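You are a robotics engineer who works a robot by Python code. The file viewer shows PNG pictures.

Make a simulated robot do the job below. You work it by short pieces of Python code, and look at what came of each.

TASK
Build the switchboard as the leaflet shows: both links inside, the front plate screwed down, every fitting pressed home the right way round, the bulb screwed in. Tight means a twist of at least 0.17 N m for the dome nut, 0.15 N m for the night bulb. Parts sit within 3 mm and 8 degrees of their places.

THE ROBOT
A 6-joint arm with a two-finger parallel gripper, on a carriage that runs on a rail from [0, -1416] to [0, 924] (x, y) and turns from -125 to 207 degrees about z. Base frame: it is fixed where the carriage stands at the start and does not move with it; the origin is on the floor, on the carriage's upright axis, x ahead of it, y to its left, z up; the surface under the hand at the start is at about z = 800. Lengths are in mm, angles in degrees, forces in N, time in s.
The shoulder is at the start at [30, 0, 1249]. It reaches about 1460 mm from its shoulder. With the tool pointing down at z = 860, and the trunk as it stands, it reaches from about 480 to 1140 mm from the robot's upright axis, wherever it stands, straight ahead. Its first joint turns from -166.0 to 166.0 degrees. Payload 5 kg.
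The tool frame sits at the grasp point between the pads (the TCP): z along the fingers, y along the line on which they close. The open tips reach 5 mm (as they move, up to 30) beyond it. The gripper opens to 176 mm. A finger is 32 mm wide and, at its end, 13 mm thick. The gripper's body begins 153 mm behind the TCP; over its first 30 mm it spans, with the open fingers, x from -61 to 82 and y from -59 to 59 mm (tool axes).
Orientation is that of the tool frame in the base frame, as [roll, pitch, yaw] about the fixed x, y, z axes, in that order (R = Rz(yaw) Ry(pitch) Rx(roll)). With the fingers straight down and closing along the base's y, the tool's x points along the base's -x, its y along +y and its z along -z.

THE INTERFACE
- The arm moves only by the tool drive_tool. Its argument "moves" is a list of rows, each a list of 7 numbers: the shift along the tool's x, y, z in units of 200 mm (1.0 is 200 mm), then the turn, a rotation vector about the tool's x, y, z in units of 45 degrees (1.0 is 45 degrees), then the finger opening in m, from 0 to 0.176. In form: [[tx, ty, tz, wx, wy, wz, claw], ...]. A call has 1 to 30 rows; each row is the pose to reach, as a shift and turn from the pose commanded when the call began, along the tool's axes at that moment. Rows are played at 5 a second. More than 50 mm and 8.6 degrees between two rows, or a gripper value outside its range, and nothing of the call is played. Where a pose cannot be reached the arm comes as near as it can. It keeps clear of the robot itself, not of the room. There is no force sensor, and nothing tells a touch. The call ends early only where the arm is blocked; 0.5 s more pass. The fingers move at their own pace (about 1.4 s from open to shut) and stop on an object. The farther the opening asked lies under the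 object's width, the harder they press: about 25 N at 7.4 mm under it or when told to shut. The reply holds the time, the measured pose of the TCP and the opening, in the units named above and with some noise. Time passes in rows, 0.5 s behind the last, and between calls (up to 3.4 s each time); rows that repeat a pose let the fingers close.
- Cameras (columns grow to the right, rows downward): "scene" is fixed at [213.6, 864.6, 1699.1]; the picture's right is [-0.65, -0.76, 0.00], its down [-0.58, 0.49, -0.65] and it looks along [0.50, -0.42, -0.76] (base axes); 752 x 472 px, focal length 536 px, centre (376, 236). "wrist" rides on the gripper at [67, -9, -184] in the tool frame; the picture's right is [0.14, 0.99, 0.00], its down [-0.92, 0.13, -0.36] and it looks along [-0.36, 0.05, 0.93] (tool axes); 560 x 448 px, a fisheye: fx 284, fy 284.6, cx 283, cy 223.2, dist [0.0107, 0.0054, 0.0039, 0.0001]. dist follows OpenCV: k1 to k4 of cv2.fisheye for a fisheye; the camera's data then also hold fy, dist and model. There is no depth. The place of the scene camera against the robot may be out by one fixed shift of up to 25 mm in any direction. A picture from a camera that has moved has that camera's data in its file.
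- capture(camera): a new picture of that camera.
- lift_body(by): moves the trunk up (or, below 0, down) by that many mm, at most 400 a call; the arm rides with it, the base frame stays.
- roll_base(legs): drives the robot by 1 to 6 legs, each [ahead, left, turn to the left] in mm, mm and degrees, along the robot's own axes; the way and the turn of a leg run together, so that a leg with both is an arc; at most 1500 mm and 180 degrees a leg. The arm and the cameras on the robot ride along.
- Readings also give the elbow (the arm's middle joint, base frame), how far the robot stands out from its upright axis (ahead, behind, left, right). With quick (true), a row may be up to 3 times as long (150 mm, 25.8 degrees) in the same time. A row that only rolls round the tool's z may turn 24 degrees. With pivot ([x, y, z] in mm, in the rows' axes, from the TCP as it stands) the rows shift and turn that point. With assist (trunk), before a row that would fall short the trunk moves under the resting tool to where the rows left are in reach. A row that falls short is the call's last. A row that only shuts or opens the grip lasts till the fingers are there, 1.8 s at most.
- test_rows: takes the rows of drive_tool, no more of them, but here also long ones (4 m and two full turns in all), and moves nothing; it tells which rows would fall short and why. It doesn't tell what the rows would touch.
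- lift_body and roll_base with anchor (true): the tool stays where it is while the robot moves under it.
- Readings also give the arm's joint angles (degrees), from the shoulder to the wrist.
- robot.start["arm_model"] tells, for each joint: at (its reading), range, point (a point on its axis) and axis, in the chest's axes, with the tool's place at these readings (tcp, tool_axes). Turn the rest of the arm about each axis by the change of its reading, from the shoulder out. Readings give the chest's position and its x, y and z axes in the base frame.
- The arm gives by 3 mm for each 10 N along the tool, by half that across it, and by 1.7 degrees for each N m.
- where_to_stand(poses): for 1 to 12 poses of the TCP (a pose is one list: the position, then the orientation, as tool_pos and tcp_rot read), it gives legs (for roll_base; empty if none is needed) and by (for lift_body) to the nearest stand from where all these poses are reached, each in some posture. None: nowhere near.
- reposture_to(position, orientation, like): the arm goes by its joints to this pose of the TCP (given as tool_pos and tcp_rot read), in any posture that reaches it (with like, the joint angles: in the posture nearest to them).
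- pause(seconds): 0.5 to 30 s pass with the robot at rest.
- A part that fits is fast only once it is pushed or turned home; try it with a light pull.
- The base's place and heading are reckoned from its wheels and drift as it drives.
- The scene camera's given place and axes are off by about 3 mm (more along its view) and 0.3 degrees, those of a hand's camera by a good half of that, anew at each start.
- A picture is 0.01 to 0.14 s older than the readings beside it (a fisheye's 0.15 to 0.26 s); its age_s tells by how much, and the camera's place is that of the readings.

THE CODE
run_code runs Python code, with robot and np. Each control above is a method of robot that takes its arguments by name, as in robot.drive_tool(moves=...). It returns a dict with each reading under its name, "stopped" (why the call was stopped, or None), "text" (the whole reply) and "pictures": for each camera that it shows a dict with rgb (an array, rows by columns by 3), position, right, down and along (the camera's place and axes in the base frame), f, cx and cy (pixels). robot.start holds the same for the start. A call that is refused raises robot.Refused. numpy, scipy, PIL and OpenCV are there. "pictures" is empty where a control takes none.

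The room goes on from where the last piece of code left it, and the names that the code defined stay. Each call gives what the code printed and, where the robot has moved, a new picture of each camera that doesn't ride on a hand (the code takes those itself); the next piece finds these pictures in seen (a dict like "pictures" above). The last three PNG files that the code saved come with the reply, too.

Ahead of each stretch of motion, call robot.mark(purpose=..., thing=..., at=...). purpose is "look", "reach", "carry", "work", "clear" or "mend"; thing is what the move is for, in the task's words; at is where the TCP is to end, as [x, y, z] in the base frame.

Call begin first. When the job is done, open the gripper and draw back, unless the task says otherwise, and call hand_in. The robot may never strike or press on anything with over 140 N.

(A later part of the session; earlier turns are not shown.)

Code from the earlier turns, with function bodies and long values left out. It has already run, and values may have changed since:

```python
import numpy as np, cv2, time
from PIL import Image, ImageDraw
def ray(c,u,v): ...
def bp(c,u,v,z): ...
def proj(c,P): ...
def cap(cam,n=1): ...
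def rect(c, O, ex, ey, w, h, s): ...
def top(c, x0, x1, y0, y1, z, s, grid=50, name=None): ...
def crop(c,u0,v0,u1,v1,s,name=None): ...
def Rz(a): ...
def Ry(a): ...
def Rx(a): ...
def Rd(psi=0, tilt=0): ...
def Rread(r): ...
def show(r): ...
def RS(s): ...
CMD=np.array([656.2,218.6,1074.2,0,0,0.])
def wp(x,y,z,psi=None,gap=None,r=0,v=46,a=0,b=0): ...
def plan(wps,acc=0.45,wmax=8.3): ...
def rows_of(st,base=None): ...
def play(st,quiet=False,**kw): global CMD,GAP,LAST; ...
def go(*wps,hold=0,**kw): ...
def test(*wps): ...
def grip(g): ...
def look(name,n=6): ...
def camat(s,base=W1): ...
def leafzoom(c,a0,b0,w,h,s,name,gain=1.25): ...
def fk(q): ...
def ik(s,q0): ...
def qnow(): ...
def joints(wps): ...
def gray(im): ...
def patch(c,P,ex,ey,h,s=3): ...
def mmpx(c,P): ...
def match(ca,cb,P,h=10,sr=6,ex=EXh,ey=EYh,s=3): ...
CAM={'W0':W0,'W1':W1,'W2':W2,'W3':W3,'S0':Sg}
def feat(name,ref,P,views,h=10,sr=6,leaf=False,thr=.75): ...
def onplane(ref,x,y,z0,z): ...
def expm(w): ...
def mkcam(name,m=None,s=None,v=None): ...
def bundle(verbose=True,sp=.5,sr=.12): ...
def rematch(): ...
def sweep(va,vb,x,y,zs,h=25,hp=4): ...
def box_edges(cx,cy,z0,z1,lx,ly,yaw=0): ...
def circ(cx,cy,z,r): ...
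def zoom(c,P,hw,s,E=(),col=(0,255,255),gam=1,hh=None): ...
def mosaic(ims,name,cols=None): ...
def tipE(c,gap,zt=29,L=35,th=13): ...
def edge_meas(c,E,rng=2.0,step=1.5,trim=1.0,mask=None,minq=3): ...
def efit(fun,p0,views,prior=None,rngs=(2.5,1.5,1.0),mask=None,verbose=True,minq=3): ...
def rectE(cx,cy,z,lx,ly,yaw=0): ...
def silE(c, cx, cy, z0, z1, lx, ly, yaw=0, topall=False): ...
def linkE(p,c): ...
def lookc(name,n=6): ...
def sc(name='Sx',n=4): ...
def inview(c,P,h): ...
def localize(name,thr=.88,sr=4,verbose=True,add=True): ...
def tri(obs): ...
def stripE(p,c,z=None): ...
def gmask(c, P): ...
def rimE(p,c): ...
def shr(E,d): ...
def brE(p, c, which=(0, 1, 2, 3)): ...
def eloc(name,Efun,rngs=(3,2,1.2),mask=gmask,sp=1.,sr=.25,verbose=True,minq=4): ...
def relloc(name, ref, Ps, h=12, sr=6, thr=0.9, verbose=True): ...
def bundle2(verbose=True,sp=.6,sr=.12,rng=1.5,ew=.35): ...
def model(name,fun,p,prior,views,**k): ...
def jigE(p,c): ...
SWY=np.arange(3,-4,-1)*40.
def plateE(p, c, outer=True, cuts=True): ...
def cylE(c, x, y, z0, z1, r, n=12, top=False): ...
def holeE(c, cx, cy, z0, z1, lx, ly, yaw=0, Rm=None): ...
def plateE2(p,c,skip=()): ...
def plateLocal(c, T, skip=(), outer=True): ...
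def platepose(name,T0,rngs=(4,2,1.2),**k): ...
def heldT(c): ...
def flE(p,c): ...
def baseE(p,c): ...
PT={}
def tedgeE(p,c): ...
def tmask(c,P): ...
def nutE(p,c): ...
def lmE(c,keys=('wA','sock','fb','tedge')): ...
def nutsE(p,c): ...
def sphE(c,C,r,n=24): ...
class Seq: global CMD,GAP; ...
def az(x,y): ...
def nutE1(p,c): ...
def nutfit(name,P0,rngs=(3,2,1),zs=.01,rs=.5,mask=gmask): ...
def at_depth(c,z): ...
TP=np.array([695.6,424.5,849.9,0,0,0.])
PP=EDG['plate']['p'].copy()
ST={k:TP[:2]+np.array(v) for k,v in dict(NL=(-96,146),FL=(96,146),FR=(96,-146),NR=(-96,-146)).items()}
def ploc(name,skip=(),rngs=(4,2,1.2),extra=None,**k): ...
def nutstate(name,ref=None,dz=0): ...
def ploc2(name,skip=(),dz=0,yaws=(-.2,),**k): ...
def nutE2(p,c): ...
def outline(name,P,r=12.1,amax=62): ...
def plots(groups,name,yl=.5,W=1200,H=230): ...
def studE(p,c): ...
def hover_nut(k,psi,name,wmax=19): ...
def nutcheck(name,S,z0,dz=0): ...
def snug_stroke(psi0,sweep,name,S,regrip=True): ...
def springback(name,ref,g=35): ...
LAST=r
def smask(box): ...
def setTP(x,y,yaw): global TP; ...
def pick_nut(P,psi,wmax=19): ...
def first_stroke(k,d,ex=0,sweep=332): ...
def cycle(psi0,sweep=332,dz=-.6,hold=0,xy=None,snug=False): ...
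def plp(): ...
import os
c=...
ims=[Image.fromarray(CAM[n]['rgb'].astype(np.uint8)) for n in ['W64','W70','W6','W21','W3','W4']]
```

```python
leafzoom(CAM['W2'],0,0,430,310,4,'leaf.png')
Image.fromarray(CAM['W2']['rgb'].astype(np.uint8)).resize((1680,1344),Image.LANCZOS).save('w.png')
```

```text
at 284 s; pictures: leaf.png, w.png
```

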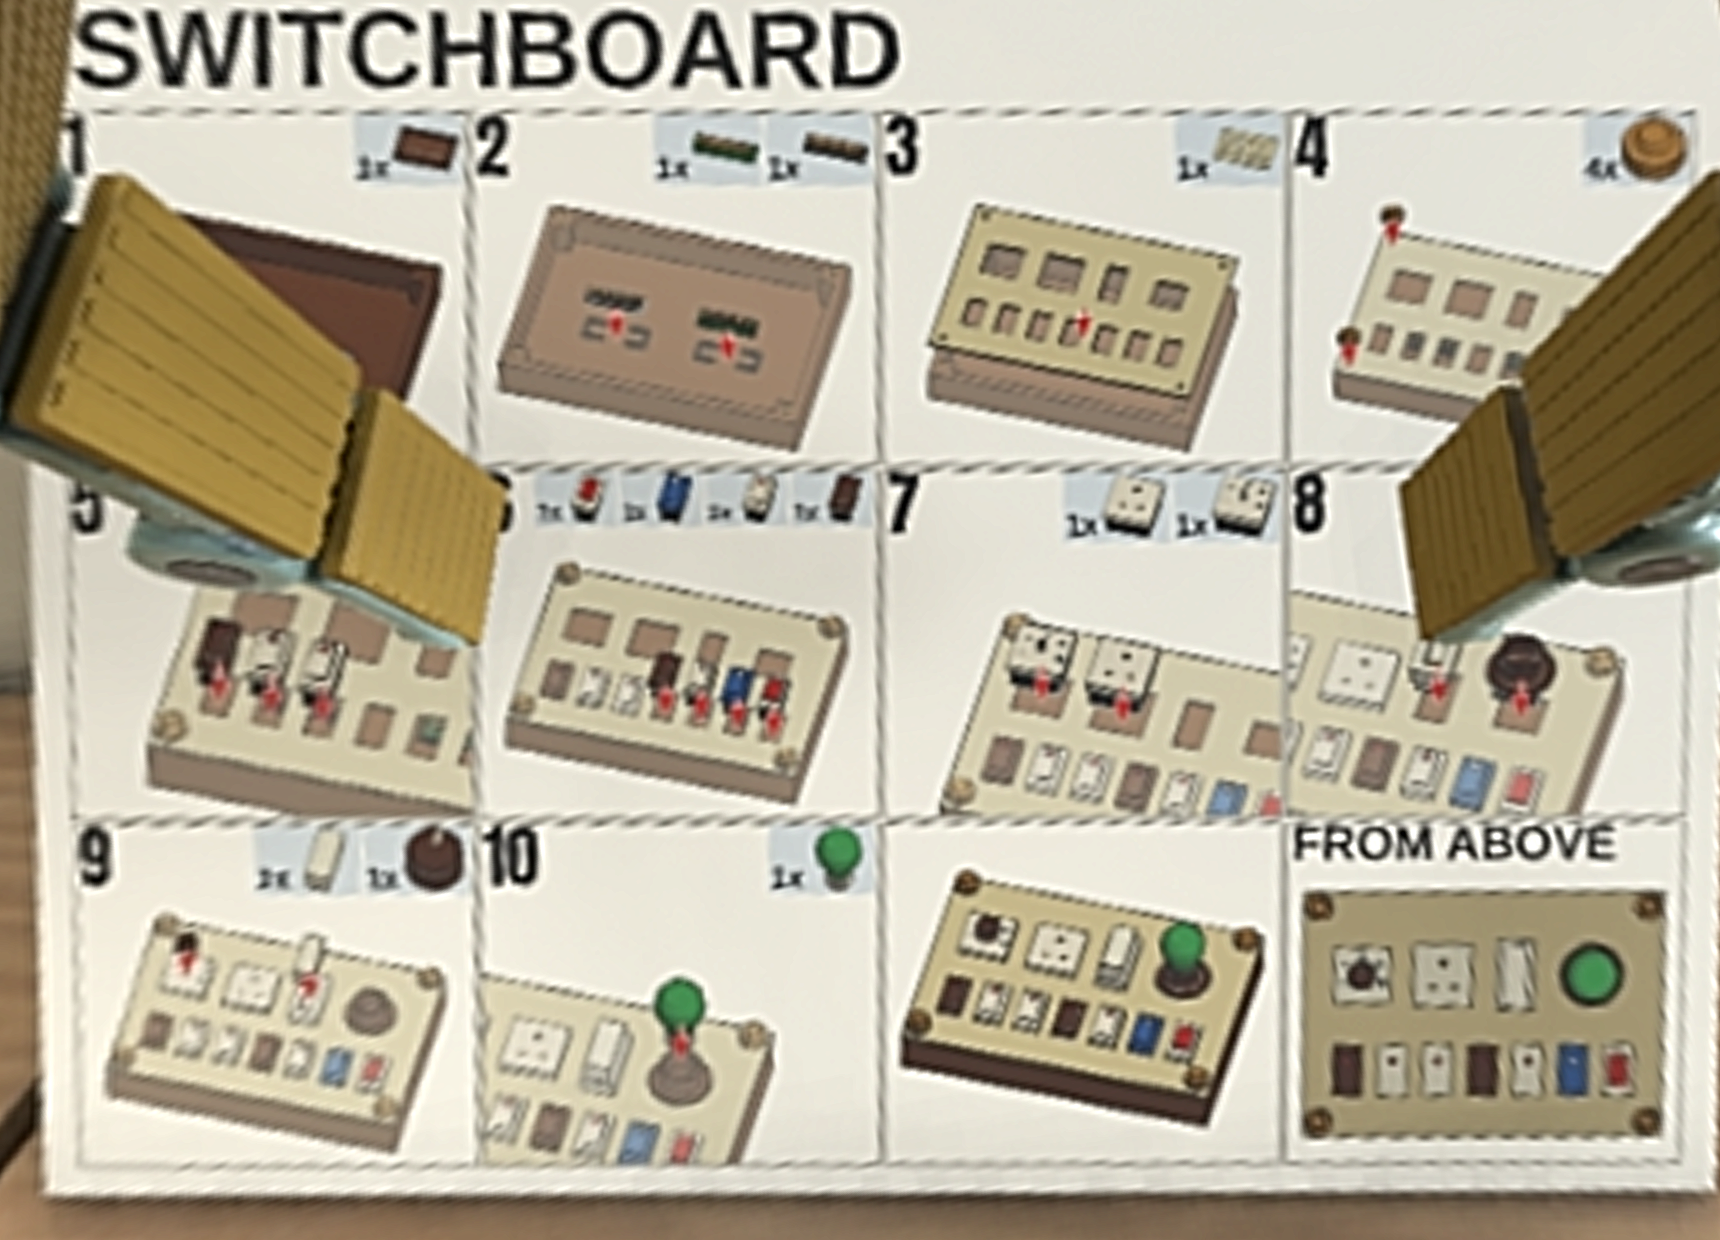

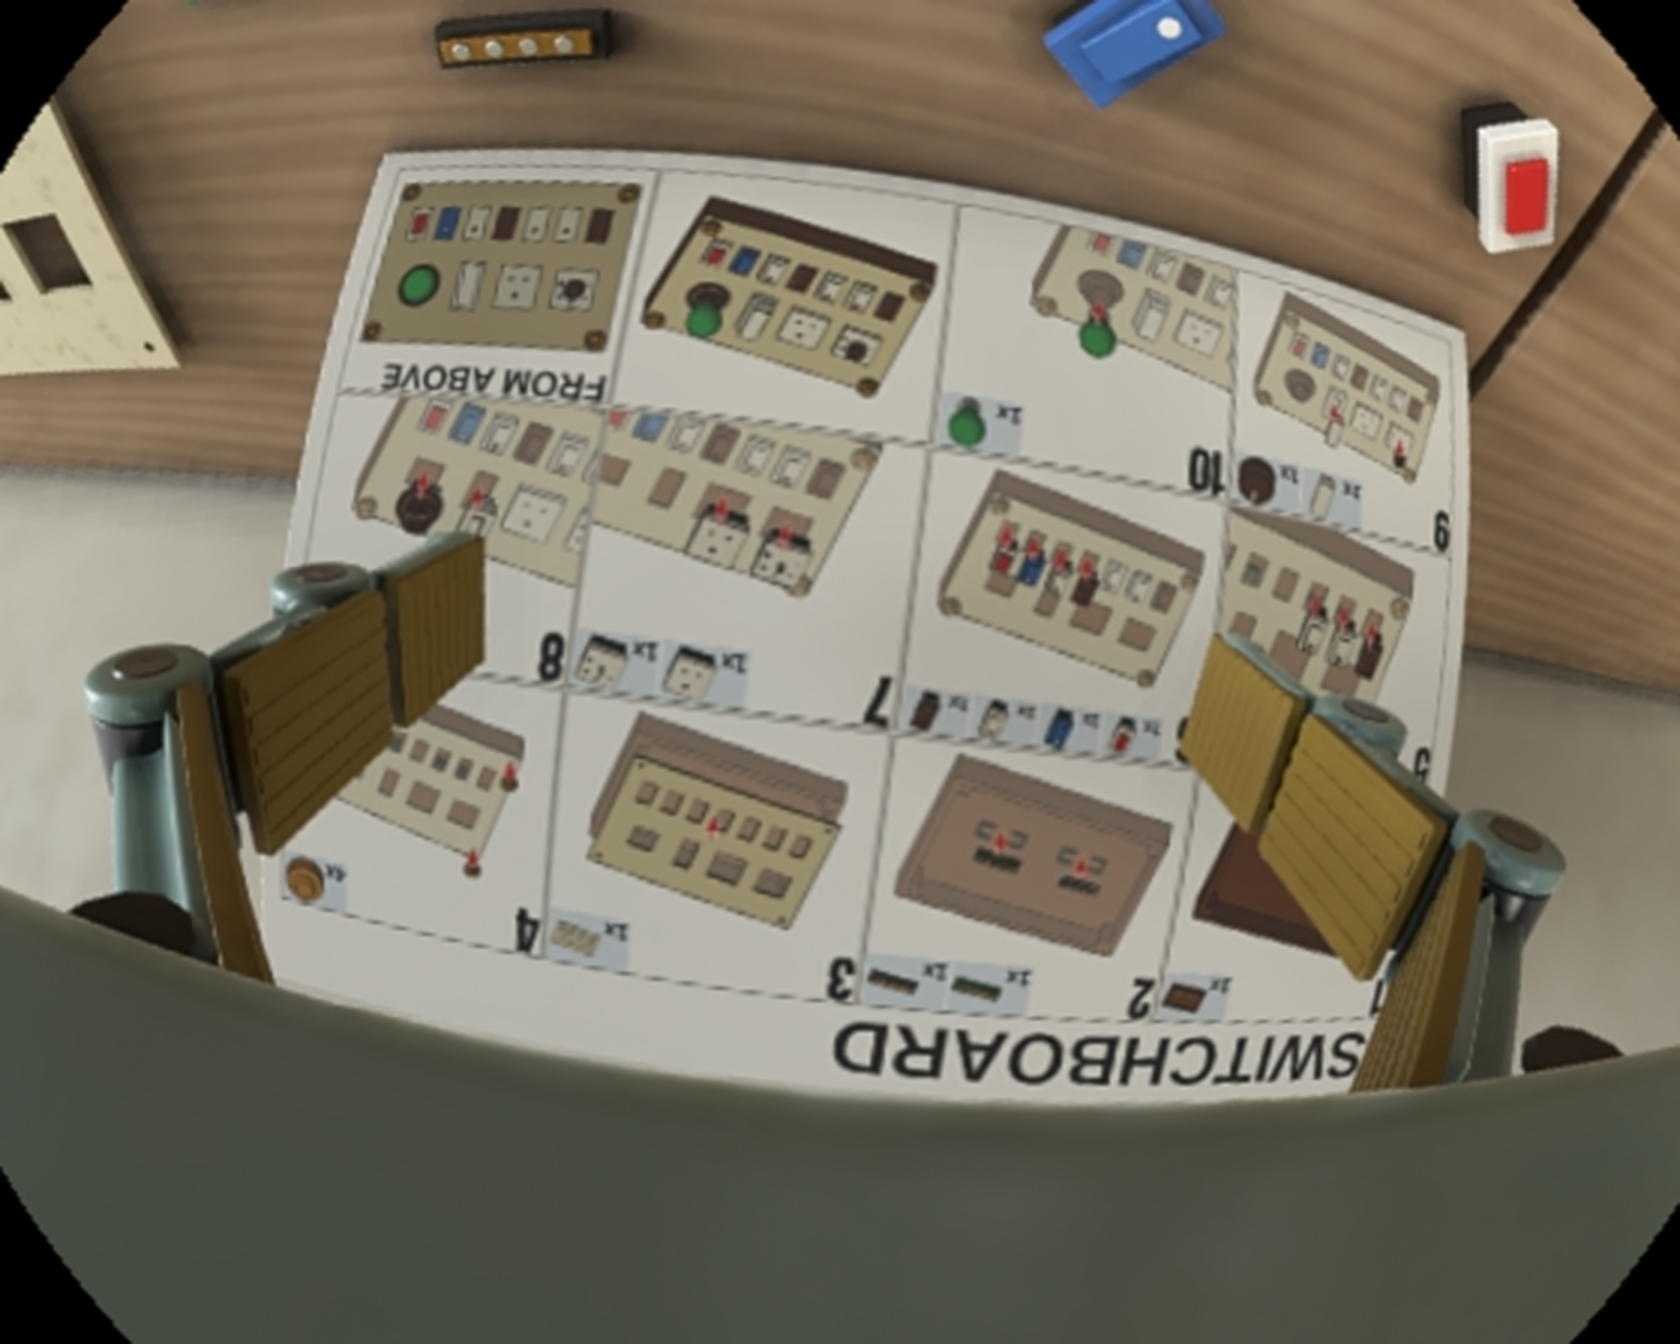

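```python
init={'wA':(782.8,645.9,2.2),'bA':(697.7,632,-83.4),'bB':(676,709,-125),'wB':(651,823,-100),'wC':(599,778,-87),'bl':(914,700,143),'ind':(917,840,31)}
VW={'wA':['S77','W70','W6','W3'],'bA':['S77','W64','W6'],'bB':['S77','W64','W70'],'wB':['S77','W70'],'wC':['S77','W64','W70'],'bl':['S77','W2','W70'],'ind':['S77','W2']}
ims=[]
for k,v in init.items():
    p=efit(flE,[*v,829.2,7.6,45,26],VW[k],prior=[5,5,5,.05,.05,.05,.05],mask=gmask,minq=4); PT[k]=p
    for n in (VW[k]+VW[k])[:3]:
        ims.append(zoom(n,[p[0],p[1],825],(22 if n[0]=='S' else 36),(9 if n[0]=='S' else 5.5).__round__(),flE(p,CAM[n]),gam=.7))
mosaic(ims[:12],'m.png',3); mosaic(ims[12:],'m2.png',3)
```

```text
fit [782.78 645.92   2.13 829.28   7.61  45.08  26.05] sd [0.03 0.02 0.1  0.04 0.05 0.04 0.03] [(34, 0.06), (88, 0.15), (89, 0.09), (75, 0.1)]
fit [697.36 630.41 -83.49 829.21   7.6   44.93  26.08] sd [0.03 0.05 0.12 0.05 0.05 0.04 0.04] [(37, 0.17), (84, 0.12), (63, 0.18)]
fit [ 678.49  708.44 -125.99  829.25    7.58   44.93   26.04] sd [0.04 0.05 0.17 0.04 0.05 0.04 0.04] [(40, 0.18), (65, 0.13), (66, 0.19)]
fit [ 649.46  822.51 -101.81  829.32    7.53   45.     25.99] sd [0.1  0.12 0.42 0.05 0.05 0.05 0.05] [(46, 0.31), (51, 0.42)]
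fit [596.78 777.96 -86.33 829.32   7.58  45.04  26.01] sd [0.04 0.07 0.16 0.05 0.05 0.05 0.04] [(45, 0.37), (71, 0.06), (46, 0.17)]
fit [914.6  699.5  141.55 829.2    7.58  45.01  25.94] sd [0.05 0.05 0.18 0.05 0.05 0.05 0.04] [(32, 0.17), (58, 0.1), (23, 0.8)]
fit [916.08 839.93  34.03 829.23   7.62  45.02  26.04] sd [0.06 0.06 0.21 0.05 0.05 0.05 0.04] [(35, 0.07), (67, 0.11)]
at 284 s; pictures: m.png, m2.png
```

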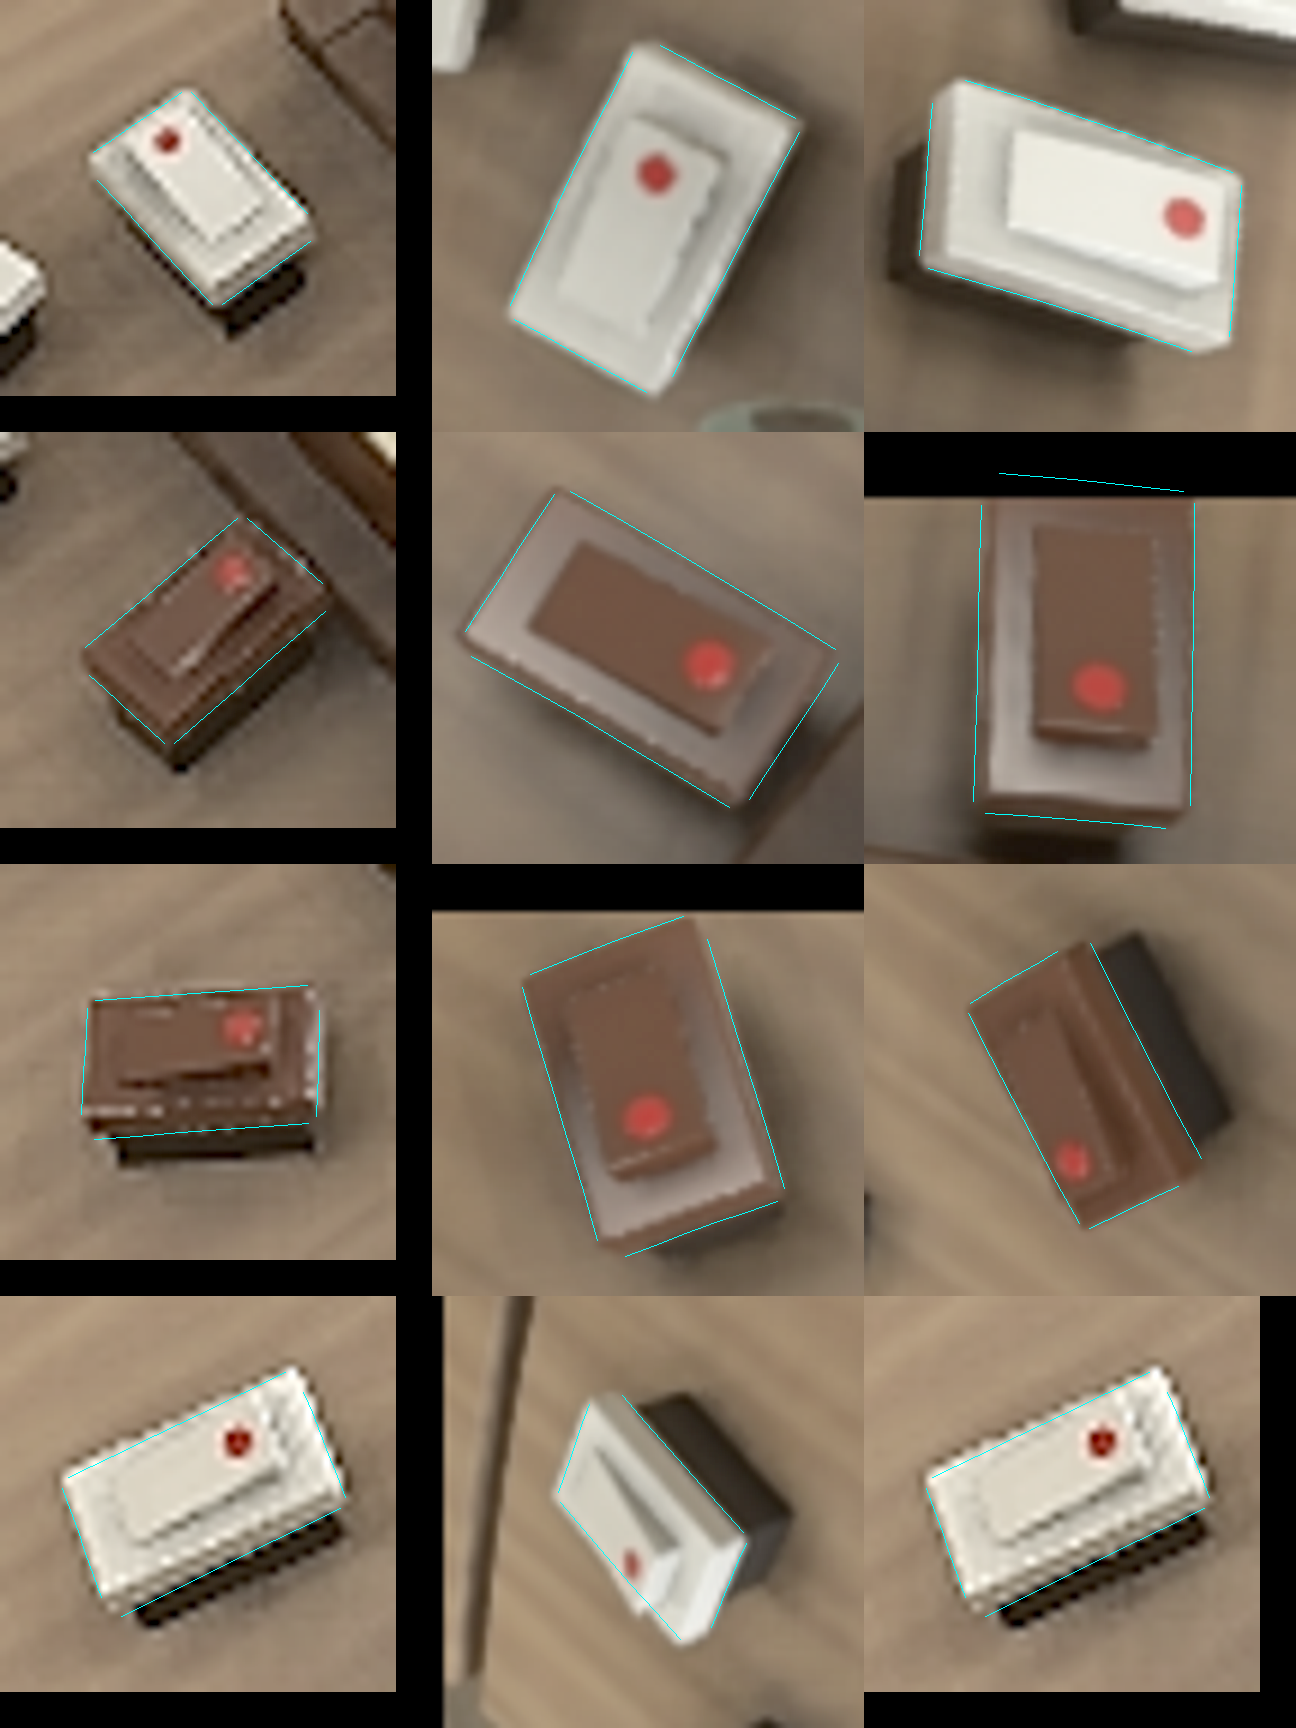

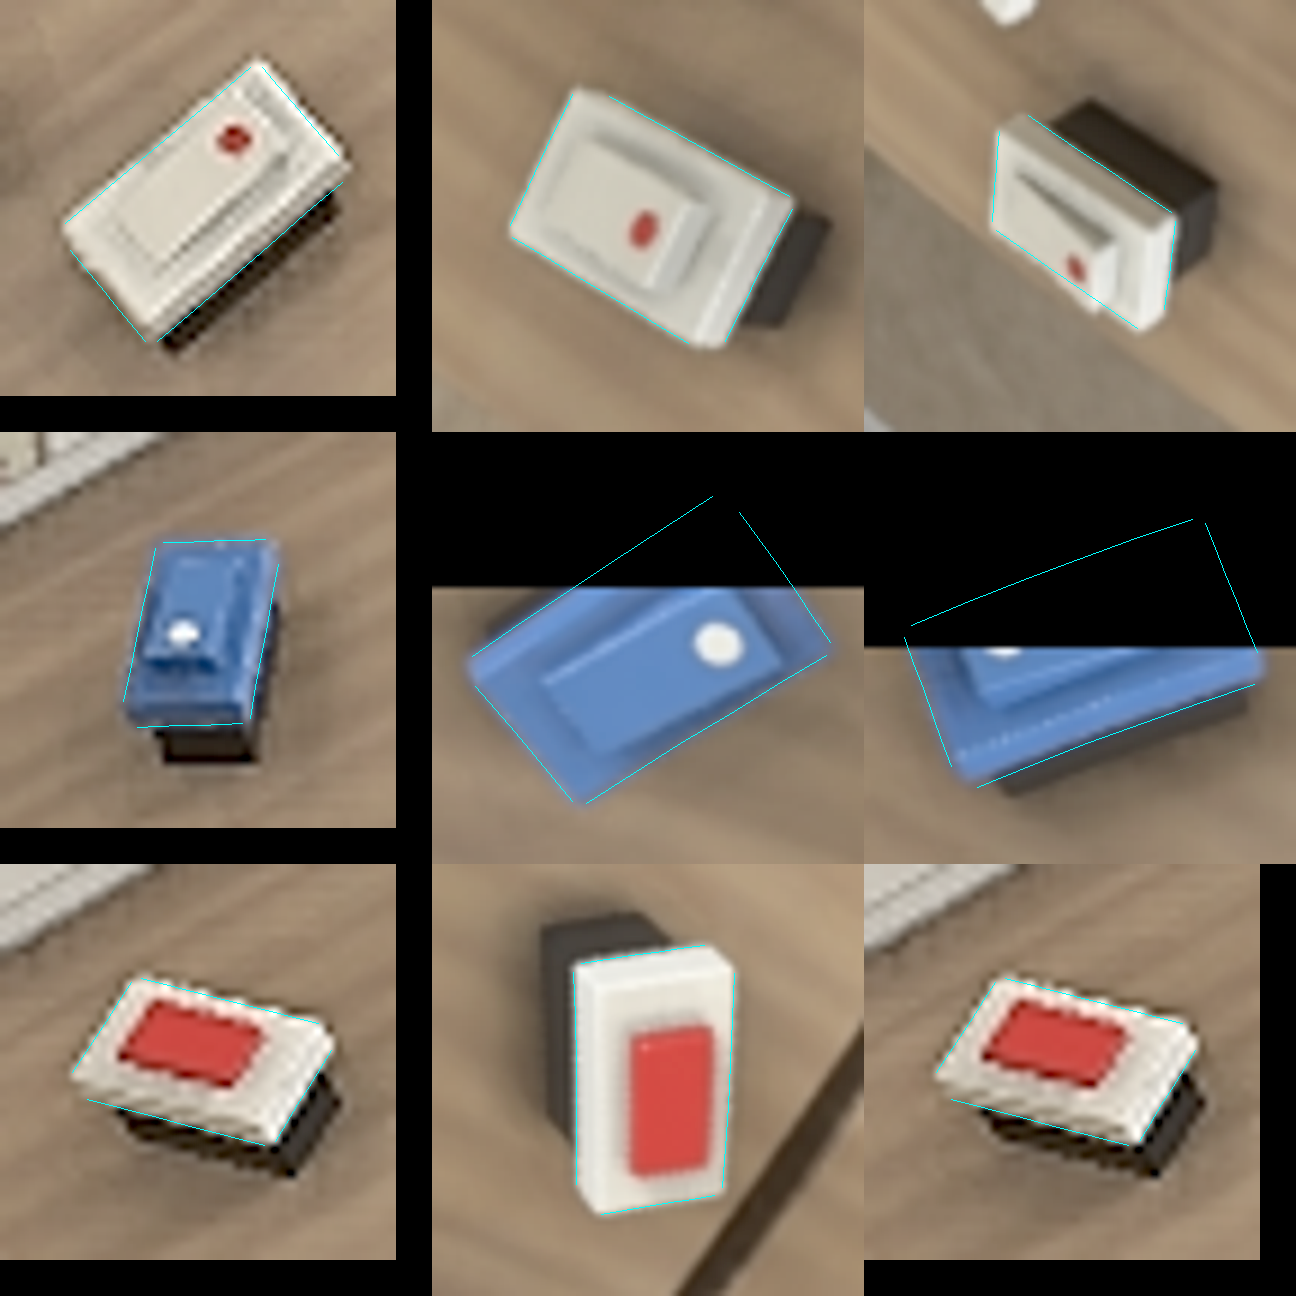

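```python
def bodyE(c,x,y,yaw,z,lx,ly):
    E=silE(c,x,y,z,z+10,lx,ly,yaw); return shr([e for e in E if e[0][2]<z+1],2)
def hidden(c,P,p):
    o=c['position']
    for z in (p[3],p[3]-p[4]/2,p[3]-p[4]):
        q=o+(np.array(P)-o)*(z-o[2])/(P[2]-o[2]); l=Rz(p[2]).T@(q-[p[0],p[1],0])
        if abs(l[0])<p[5]/2+1.5 and abs(l[1])<p[6]/2+1.5: return True
    return False
ims=[]
for k,vs in [('wA',['S77','W6','W3','W21']),('wC',['W64','W70','S77']),('ind',['S77','W2']),('bl',['S77'])]:
    p=PT[k]; f=lambda q,c: bodyE(c,p[0],p[1],p[2],q[0],q[1],q[2])
    q=efit(f,[800,39.5,20],vs,prior=[.3,3,3],mask=lambda c,P:gmask(c,P) and not hidden(c,P,p),minq=4)
    for n in vs: ims.append(zoom(n,[p[0],p[1],815],(22 if n[0]=='S' else 36),(9 if n[0]=='S' else 6),flE(p,CAM[n])+f(q,CAM[n]),gam=.6))
mosaic(ims,'m.png',4)
```

```text
fit [800.08  37.85  20.24] sd [0.29 0.28 0.27] [(6, 0.19), (21, 0.12), (10, 0.19), (5, 0.25)]
fit [800.4   37.62  17.63] sd [0.24 0.36 0.36] [(7, 0.07), (17, 0.1), (12, 0.08)]
fit [800.04  37.44  18.89] sd [0.3  0.41 0.31] [(12, 0.07), (23, 0.12)]
fit [800.05  36.79  18.28] sd [0.3  0.81 0.57] [(7, 0.05)]
at 284 s; pictures: m.png
```

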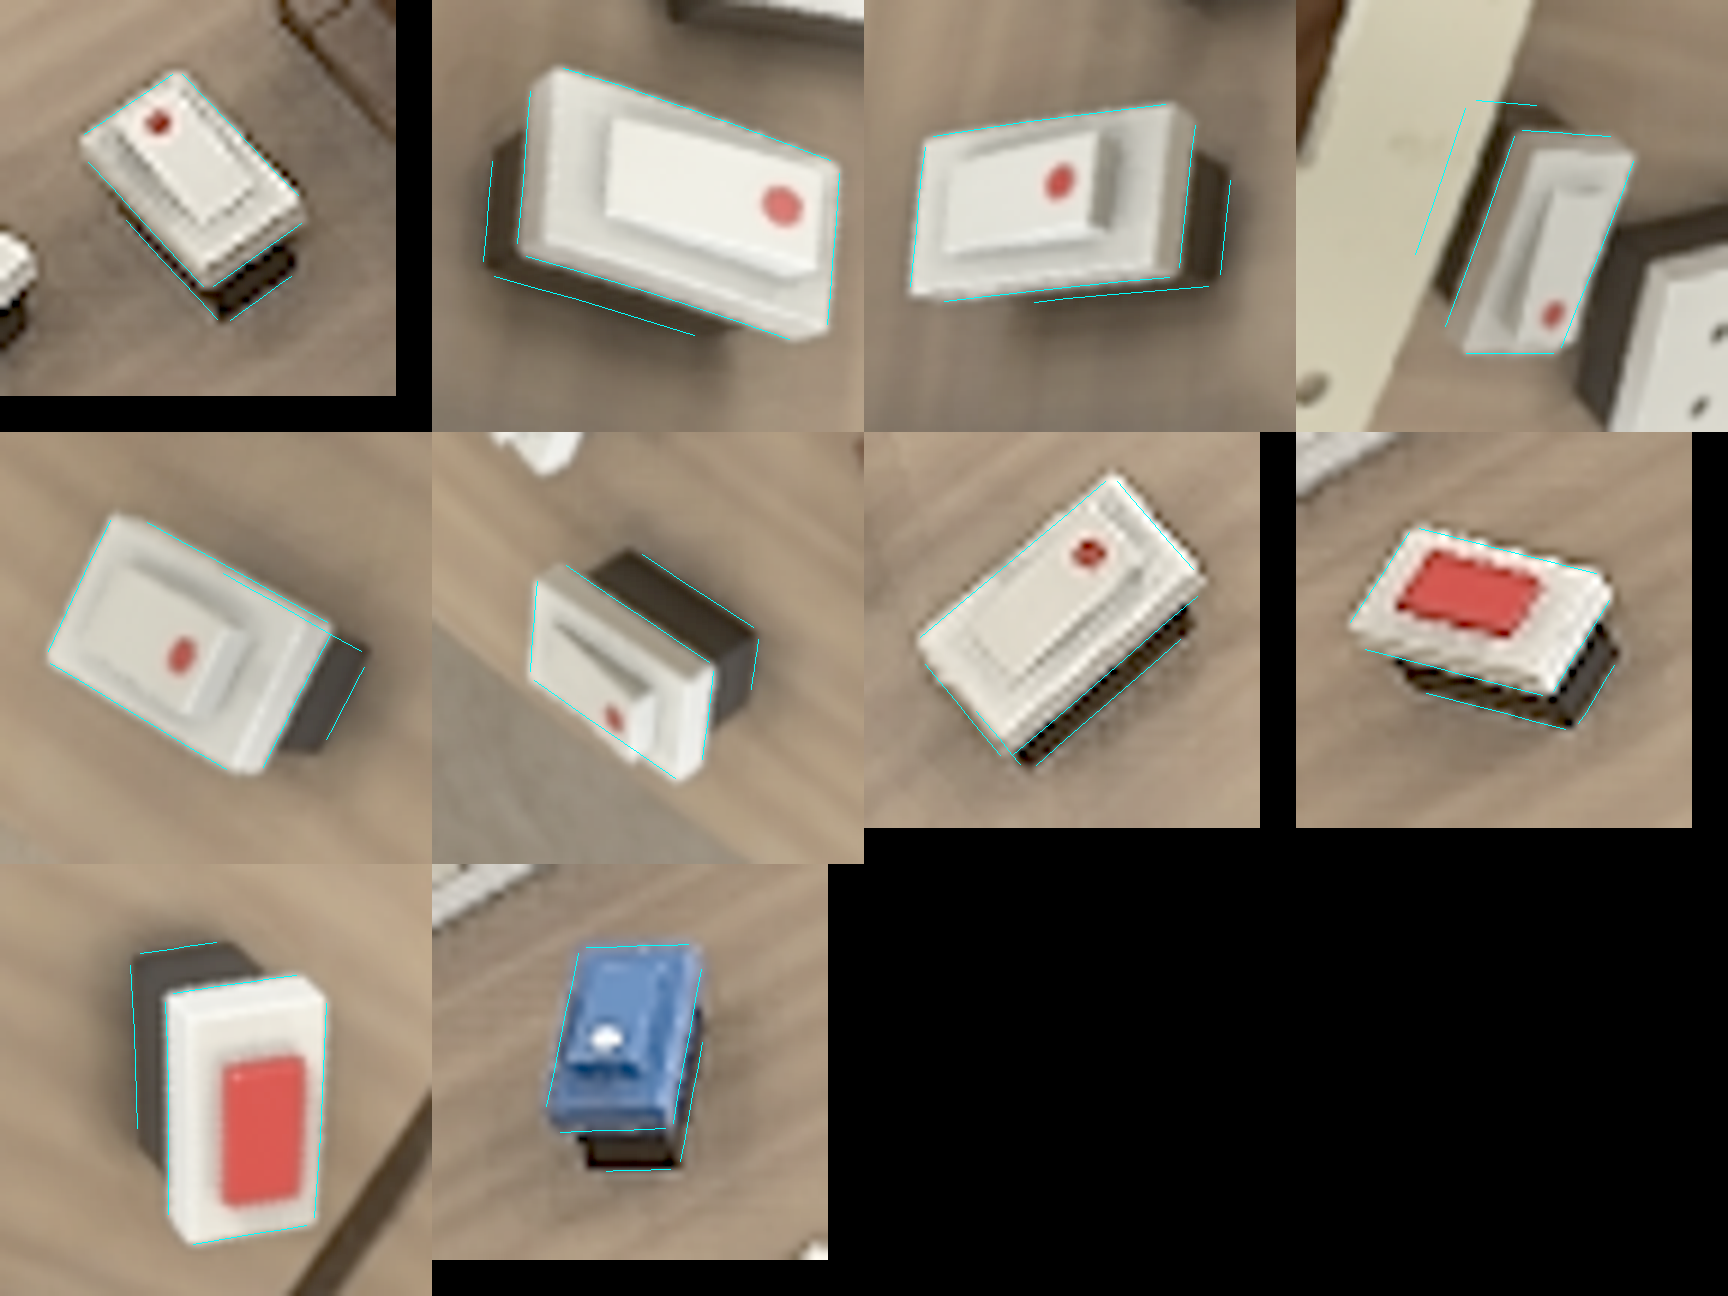

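```python
def boxhit(o,P,b,m=1.3):
    x,y,yaw,z0,z1,lx,ly=b; R=Rz(yaw).T; c0=np.array([x,y,(z0+z1)/2]); h=np.array([lx/2+m,ly/2+m,(z1-z0)/2])
    a=R@(o-c0); d=R@(np.array(P)-o); d=np.where(abs(d)<1e-9,1e-9,d); t1=(-h-a)/d; t2=(h-a)/d
    lo=np.minimum(t1,t2).max(); hi=np.maximum(t1,t2).min(); return lo<hi and lo<1.002
OCC=[]; FILLED=[]
def omask(extra=()):
    B=list(OCC)+list(extra); return lambda c,P: gmask(c,P) and not any(boxhit(c['position'],P,b) for b in B)
def slot(i):
    l=[(-50.3,y) for y in SWY]+[(34.8,107.8),(34.8,36),(34.8,-28),(34.8,-96.8)]
    return TP[:2]+(Rz(TP[5])@np.r_[l[i],0])[:2]
print(PP, [slot(i) for i in (0,6)], TP)
def pick(thing,P,psi,z,gopen,g,zc=918,wmax=19,up=None):
    robot.mark(purpose='reach',thing=thing,at=[P[0],P[1],z])
    Seq().go(wp(CMD[0],CMD[1],zc,CMD[3],r=14),wp(P[0],P[1],zc,psi,gap=gopen,r=22),wp(P[0],P[1],z+16,psi,r=5,v=30),wp(P[0],P[1],z,psi,v=10),wmax=wmax).grip(g).run(quick=True)
p=PT['bA']
pick('brown switch',p,p[2],852.8,39,17,zc=922)
c=lookc('W77')
q=efit(flE,p,['W77'],prior=[5,5,5,.05,.05,.05,.05],minq=4)
print(c['toolR'].T@(np.r_[q[:2],q[3]]-c['toolp']))
mosaic([zoom('W77',[p[0],p[1],828],45,9,flE(q,c)+tipE(c,26,29.5),gam=.7),zoom('W77',[p[0],p[1],828],200,2)],'m.png')
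```

```text
[975.9 144.9   0.2 821.  220.3 320.3 -50.3  40.7  21.3  34.8 107.8  44.3  44.   36.   50.4  46.2 -28.   52.3  24.6 -96.8  36.2  38.1   3.5] [array([645.3, 543.9]), array([644.9, 303.9])] [695.4 423.8 849.9   0.    0.   -0.1]
rows 14 t 287.3 cmd [697.4 630.4 852.8 -83.5   0.    0. ] err [-0.3 -2.1 -1. ] rot err [ 0.  -0.1 -0. ] gap 26.1 J [-18.2, 37.2, 0.0, 112.9, -0.1, 29.8, 101.7] chest z 1081.2
fit [697.53 630.91 -83.14 829.21   7.61  44.99  26.04] sd [0.04 0.05 0.18 0.05 0.05 0.04 0.04] [(94, 0.19)]
[ 0.5  0.2 23.6]
at 287 s; pictures: scene, m.png
```

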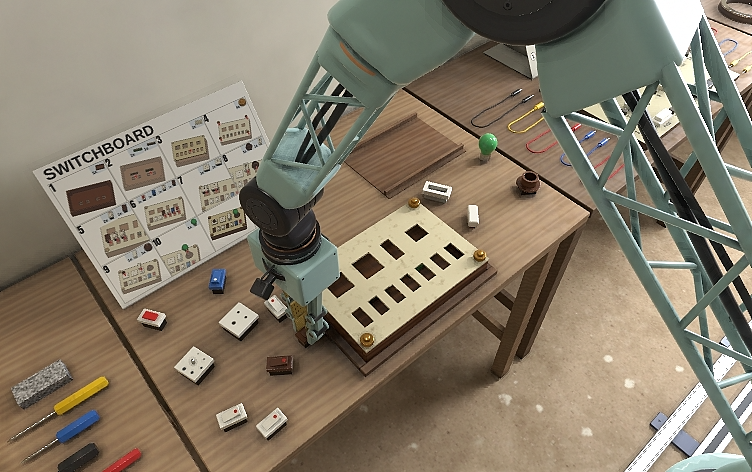

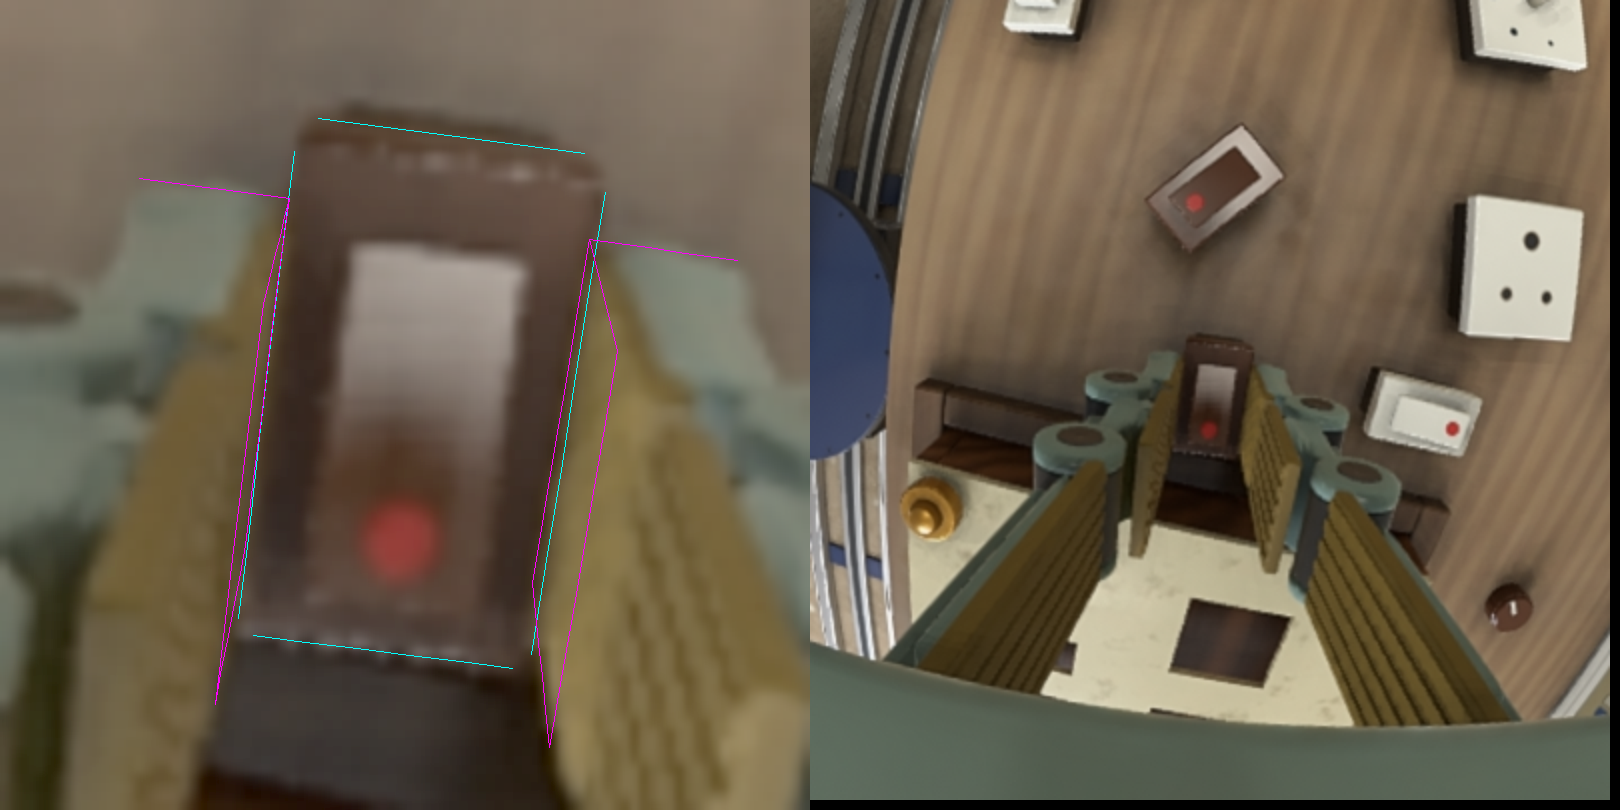

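```python
def heldfit(name,dims,dz,yaw,off=(0,0),fun=None,minq=4):
    c=CAM[name]; P=c['toolp']+c['toolR']@[off[0],off[1],dz]
    q=efit(fun or flE,[*P[:2],yaw,P[2],*dims],[name],prior=[5,5,5,.05,.05,.05,.05],minq=minq)
    return q
def carry(thing,S,psi,z,off=(0,0),zc=922,wmax=19,r1=14):
    X=np.array(S[:2])-(RS([0,0,0,psi,0,0])@[off[0],off[1],0])[:2]
    robot.mark(purpose='carry',thing=thing,at=[X[0],X[1],z-24])
    Seq().go(wp(CMD[0],CMD[1],zc,CMD[3],r=r1),wp(X[0],X[1],zc,psi,r=10),wp(X[0],X[1],z,psi,v=8),wmax=wmax).hold().run(quick=True)
def hovercheck(name,i,dims=(7.6,45,26),dz=23.6,off=(0,0),yaw=0,body=(38,19,21.6)):
    c=lookc(name); P=c['toolp']+c['toolR']@[off[0],off[1],dz]
    hb=[(P[0],P[1],yaw,P[2]-dims[0],P[2]+3,dims[1],dims[2]),(P[0],P[1],yaw,P[2]-dims[0]-body[2],P[2],body[0],body[1])]
    c=ploc2(name,skip=tuple(FILLED),dz=0,yaws=(0,),mask=omask(hb))
    q=heldfit(name,dims,dz,yaw,off); S=slot(i)
    print('held',c['toolR'].T@(np.r_[q[:2],q[3]]-c['toolp']),'to go',S-q[:2],'dyaw',TP[5]-(q[2]-yaw),'top above plate',q[3]-849.9)
    E=[(a,b,(255,255,0)) for a,b in plateLocal(c,TP)]
    mosaic([zoom(name,[q[0],q[1],q[3]-8],55,7,flE(q,c)+E+[(a,b,(255,0,255)) for a,b in bodyE(c,q[0],q[1],q[2],q[3]-dims[0]-body[2],body[0],body[1])],gam=.7),zoom(name,[q[0],q[1],q[3]],195,2,E)],'m.png')
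    return c,q
carry('brown switch',slot(0),-.4,906.5,off=(.5,.2),zc=924)
c,q=hovercheck('W78',0,off=(.5,.2))
```

```text
rows 10 t 289.7 cmd [645.8 543.7 906.5  -0.4   0.    0. ] err [ 0.8 -2.9  1.1] rot err [ 0.1  0.1 -0.2] gap 26.1 J [-12.1, 29.3, 0.0, 120.7, 0.0, 30.1, 12.6] chest z 1081.2
W78 556 edge pts, med 0.17 corr [ 0.99 -1.02 -0.63  0.02  0.04 -0.34]
fit [644.84 543.     0.39 882.26   7.6   44.98  25.93] sd [0.05 0.04 0.2  0.05 0.05 0.05 0.05] [(80, 0.22)]
held [ 2.   0.3 23.6] to go [0.5 0.9] dyaw -0.49076509732303353 top above plate 32.361163562693605
at 290 s; pictures: scene, m.png
```

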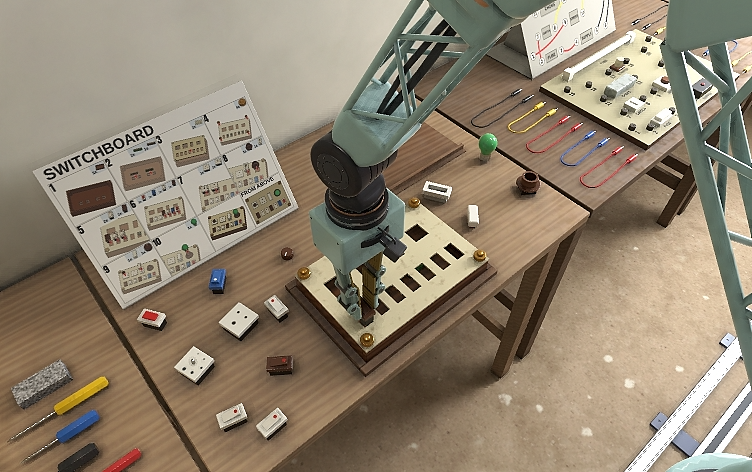

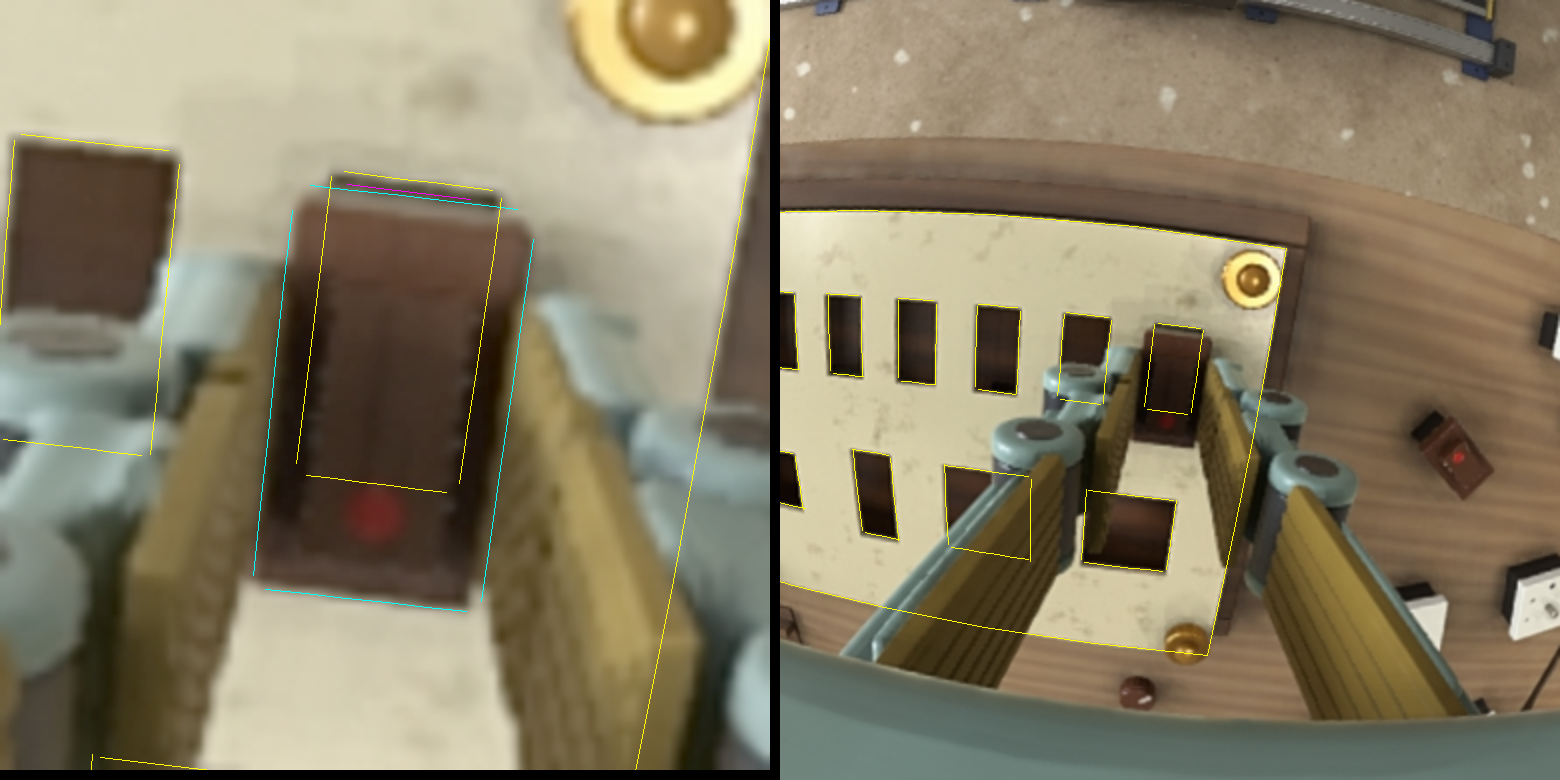

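```python
def dotuv(name,P,h=7,white=False):
    c=CAM[name]; u,v=np.round(proj(c,P)).astype(int); I=c['rgb'][v-h:v+h+1,u-h:u+h+1].astype(float)
    w=I.min(2) if white else I[...,0]-(I[...,1]+I[...,2])/2
    w=np.clip(w-(np.median(w)+.4*(w.max()-np.median(w))),0,None); yy,xx=np.mgrid[-h:h+1,-h:h+1]
    return np.array([u+(w*xx).sum()/w.sum(),v+(w*yy).sum()/w.sum()])
for n in ['W77','W78']:
    c=CAM[n]; P=c['toolp']+c['toolR']@[-9,0,18.5]; uv=dotuv(n,P); print(n,uv,c['toolR'].T@(bp(c,*uv,P[2])-c['toolp']))
u,v=np.round(proj(c,c['toolp']+c['toolR']@[0,0,23.6])).astype(int)
ims=[]
for n in ['W77','W78']:
    c=CAM[n]; P=c['toolp']+c['toolR']@[.5,.2,23.6]; 
    ims.append(zoom(n,c['toolp']+c['toolR']@[0,0,23.6],42,10,rectE(P[0],P[1],P[2],45,26,c['cmd'][3]),gam=.6))
mosaic(ims,'m.png')
# where is the dot on a switch?
for k,vs in [('wA',['W6','W3','W70','W77']),('bB',['W64','W77','W70'])]:
    p=PT[k]; P=np.r_[p[:2],834]+Rz(p[2])@[9,0,0]; X=tri({n:dotuv(n,P) for n in vs}); print(k,Rz(p[2]).T@(X-np.r_[p[:2],829.2]))
```

```text
W77 [280.  219.5] [-9.5  0.2 18.5]
W78 [280.2 218. ] [-8.3  0.3 18.5]
wA [9.  0.1 7.9]
bB [9.3 0.1 8.6]
at 290 s; pictures: m.png
```

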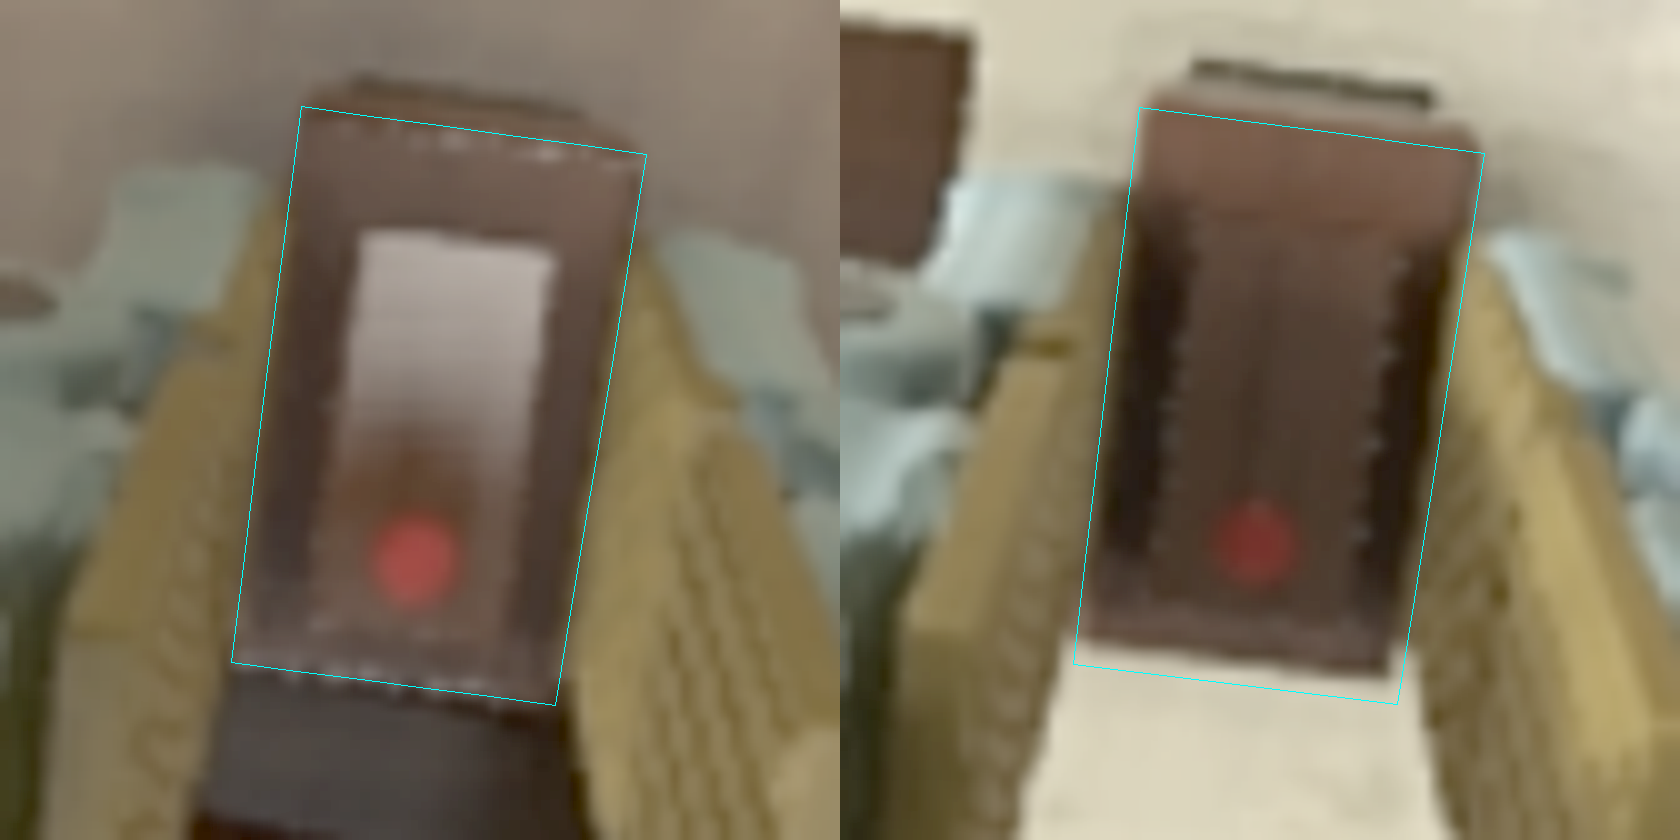

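```python
s=sc('S78',8); c=CAM['W78']
ims=[]
for off,dz in [((2,.3),23.6),((.5,.2),27)]:
    P=c['toolp']+c['toolR']@[*off,dz]; p=[P[0],P[1],0,P[2],7.6,45,26]
    ims.append(zoom('S78',P-[0,0,8],30,14,flE(p,s)+rectE(P[0],P[1],P[2],45,26,0)+[(a,b,(255,0,255)) for a,b in bodyE(s,P[0],P[1],0,P[2]-29.2,38,19)]+[(a,b,(255,255,0)) for a,b in plateLocal(s,TP)],gam=.55))
ims.append(zoom('S78',P-[0,0,8],30,14,gam=.55))
mosaic(ims,'m.png',2)
for n in ['W77','W78']:
    c=CAM[n]; ims.append(zoom(n,c['toolp']+c['toolR']@[0,0,23.6],80,5,tipE(c,26,29.5),gam=.6))
mosaic(ims[3:],'m2.png')
```

```text
at 290 s; pictures: m.png, m2.png
```

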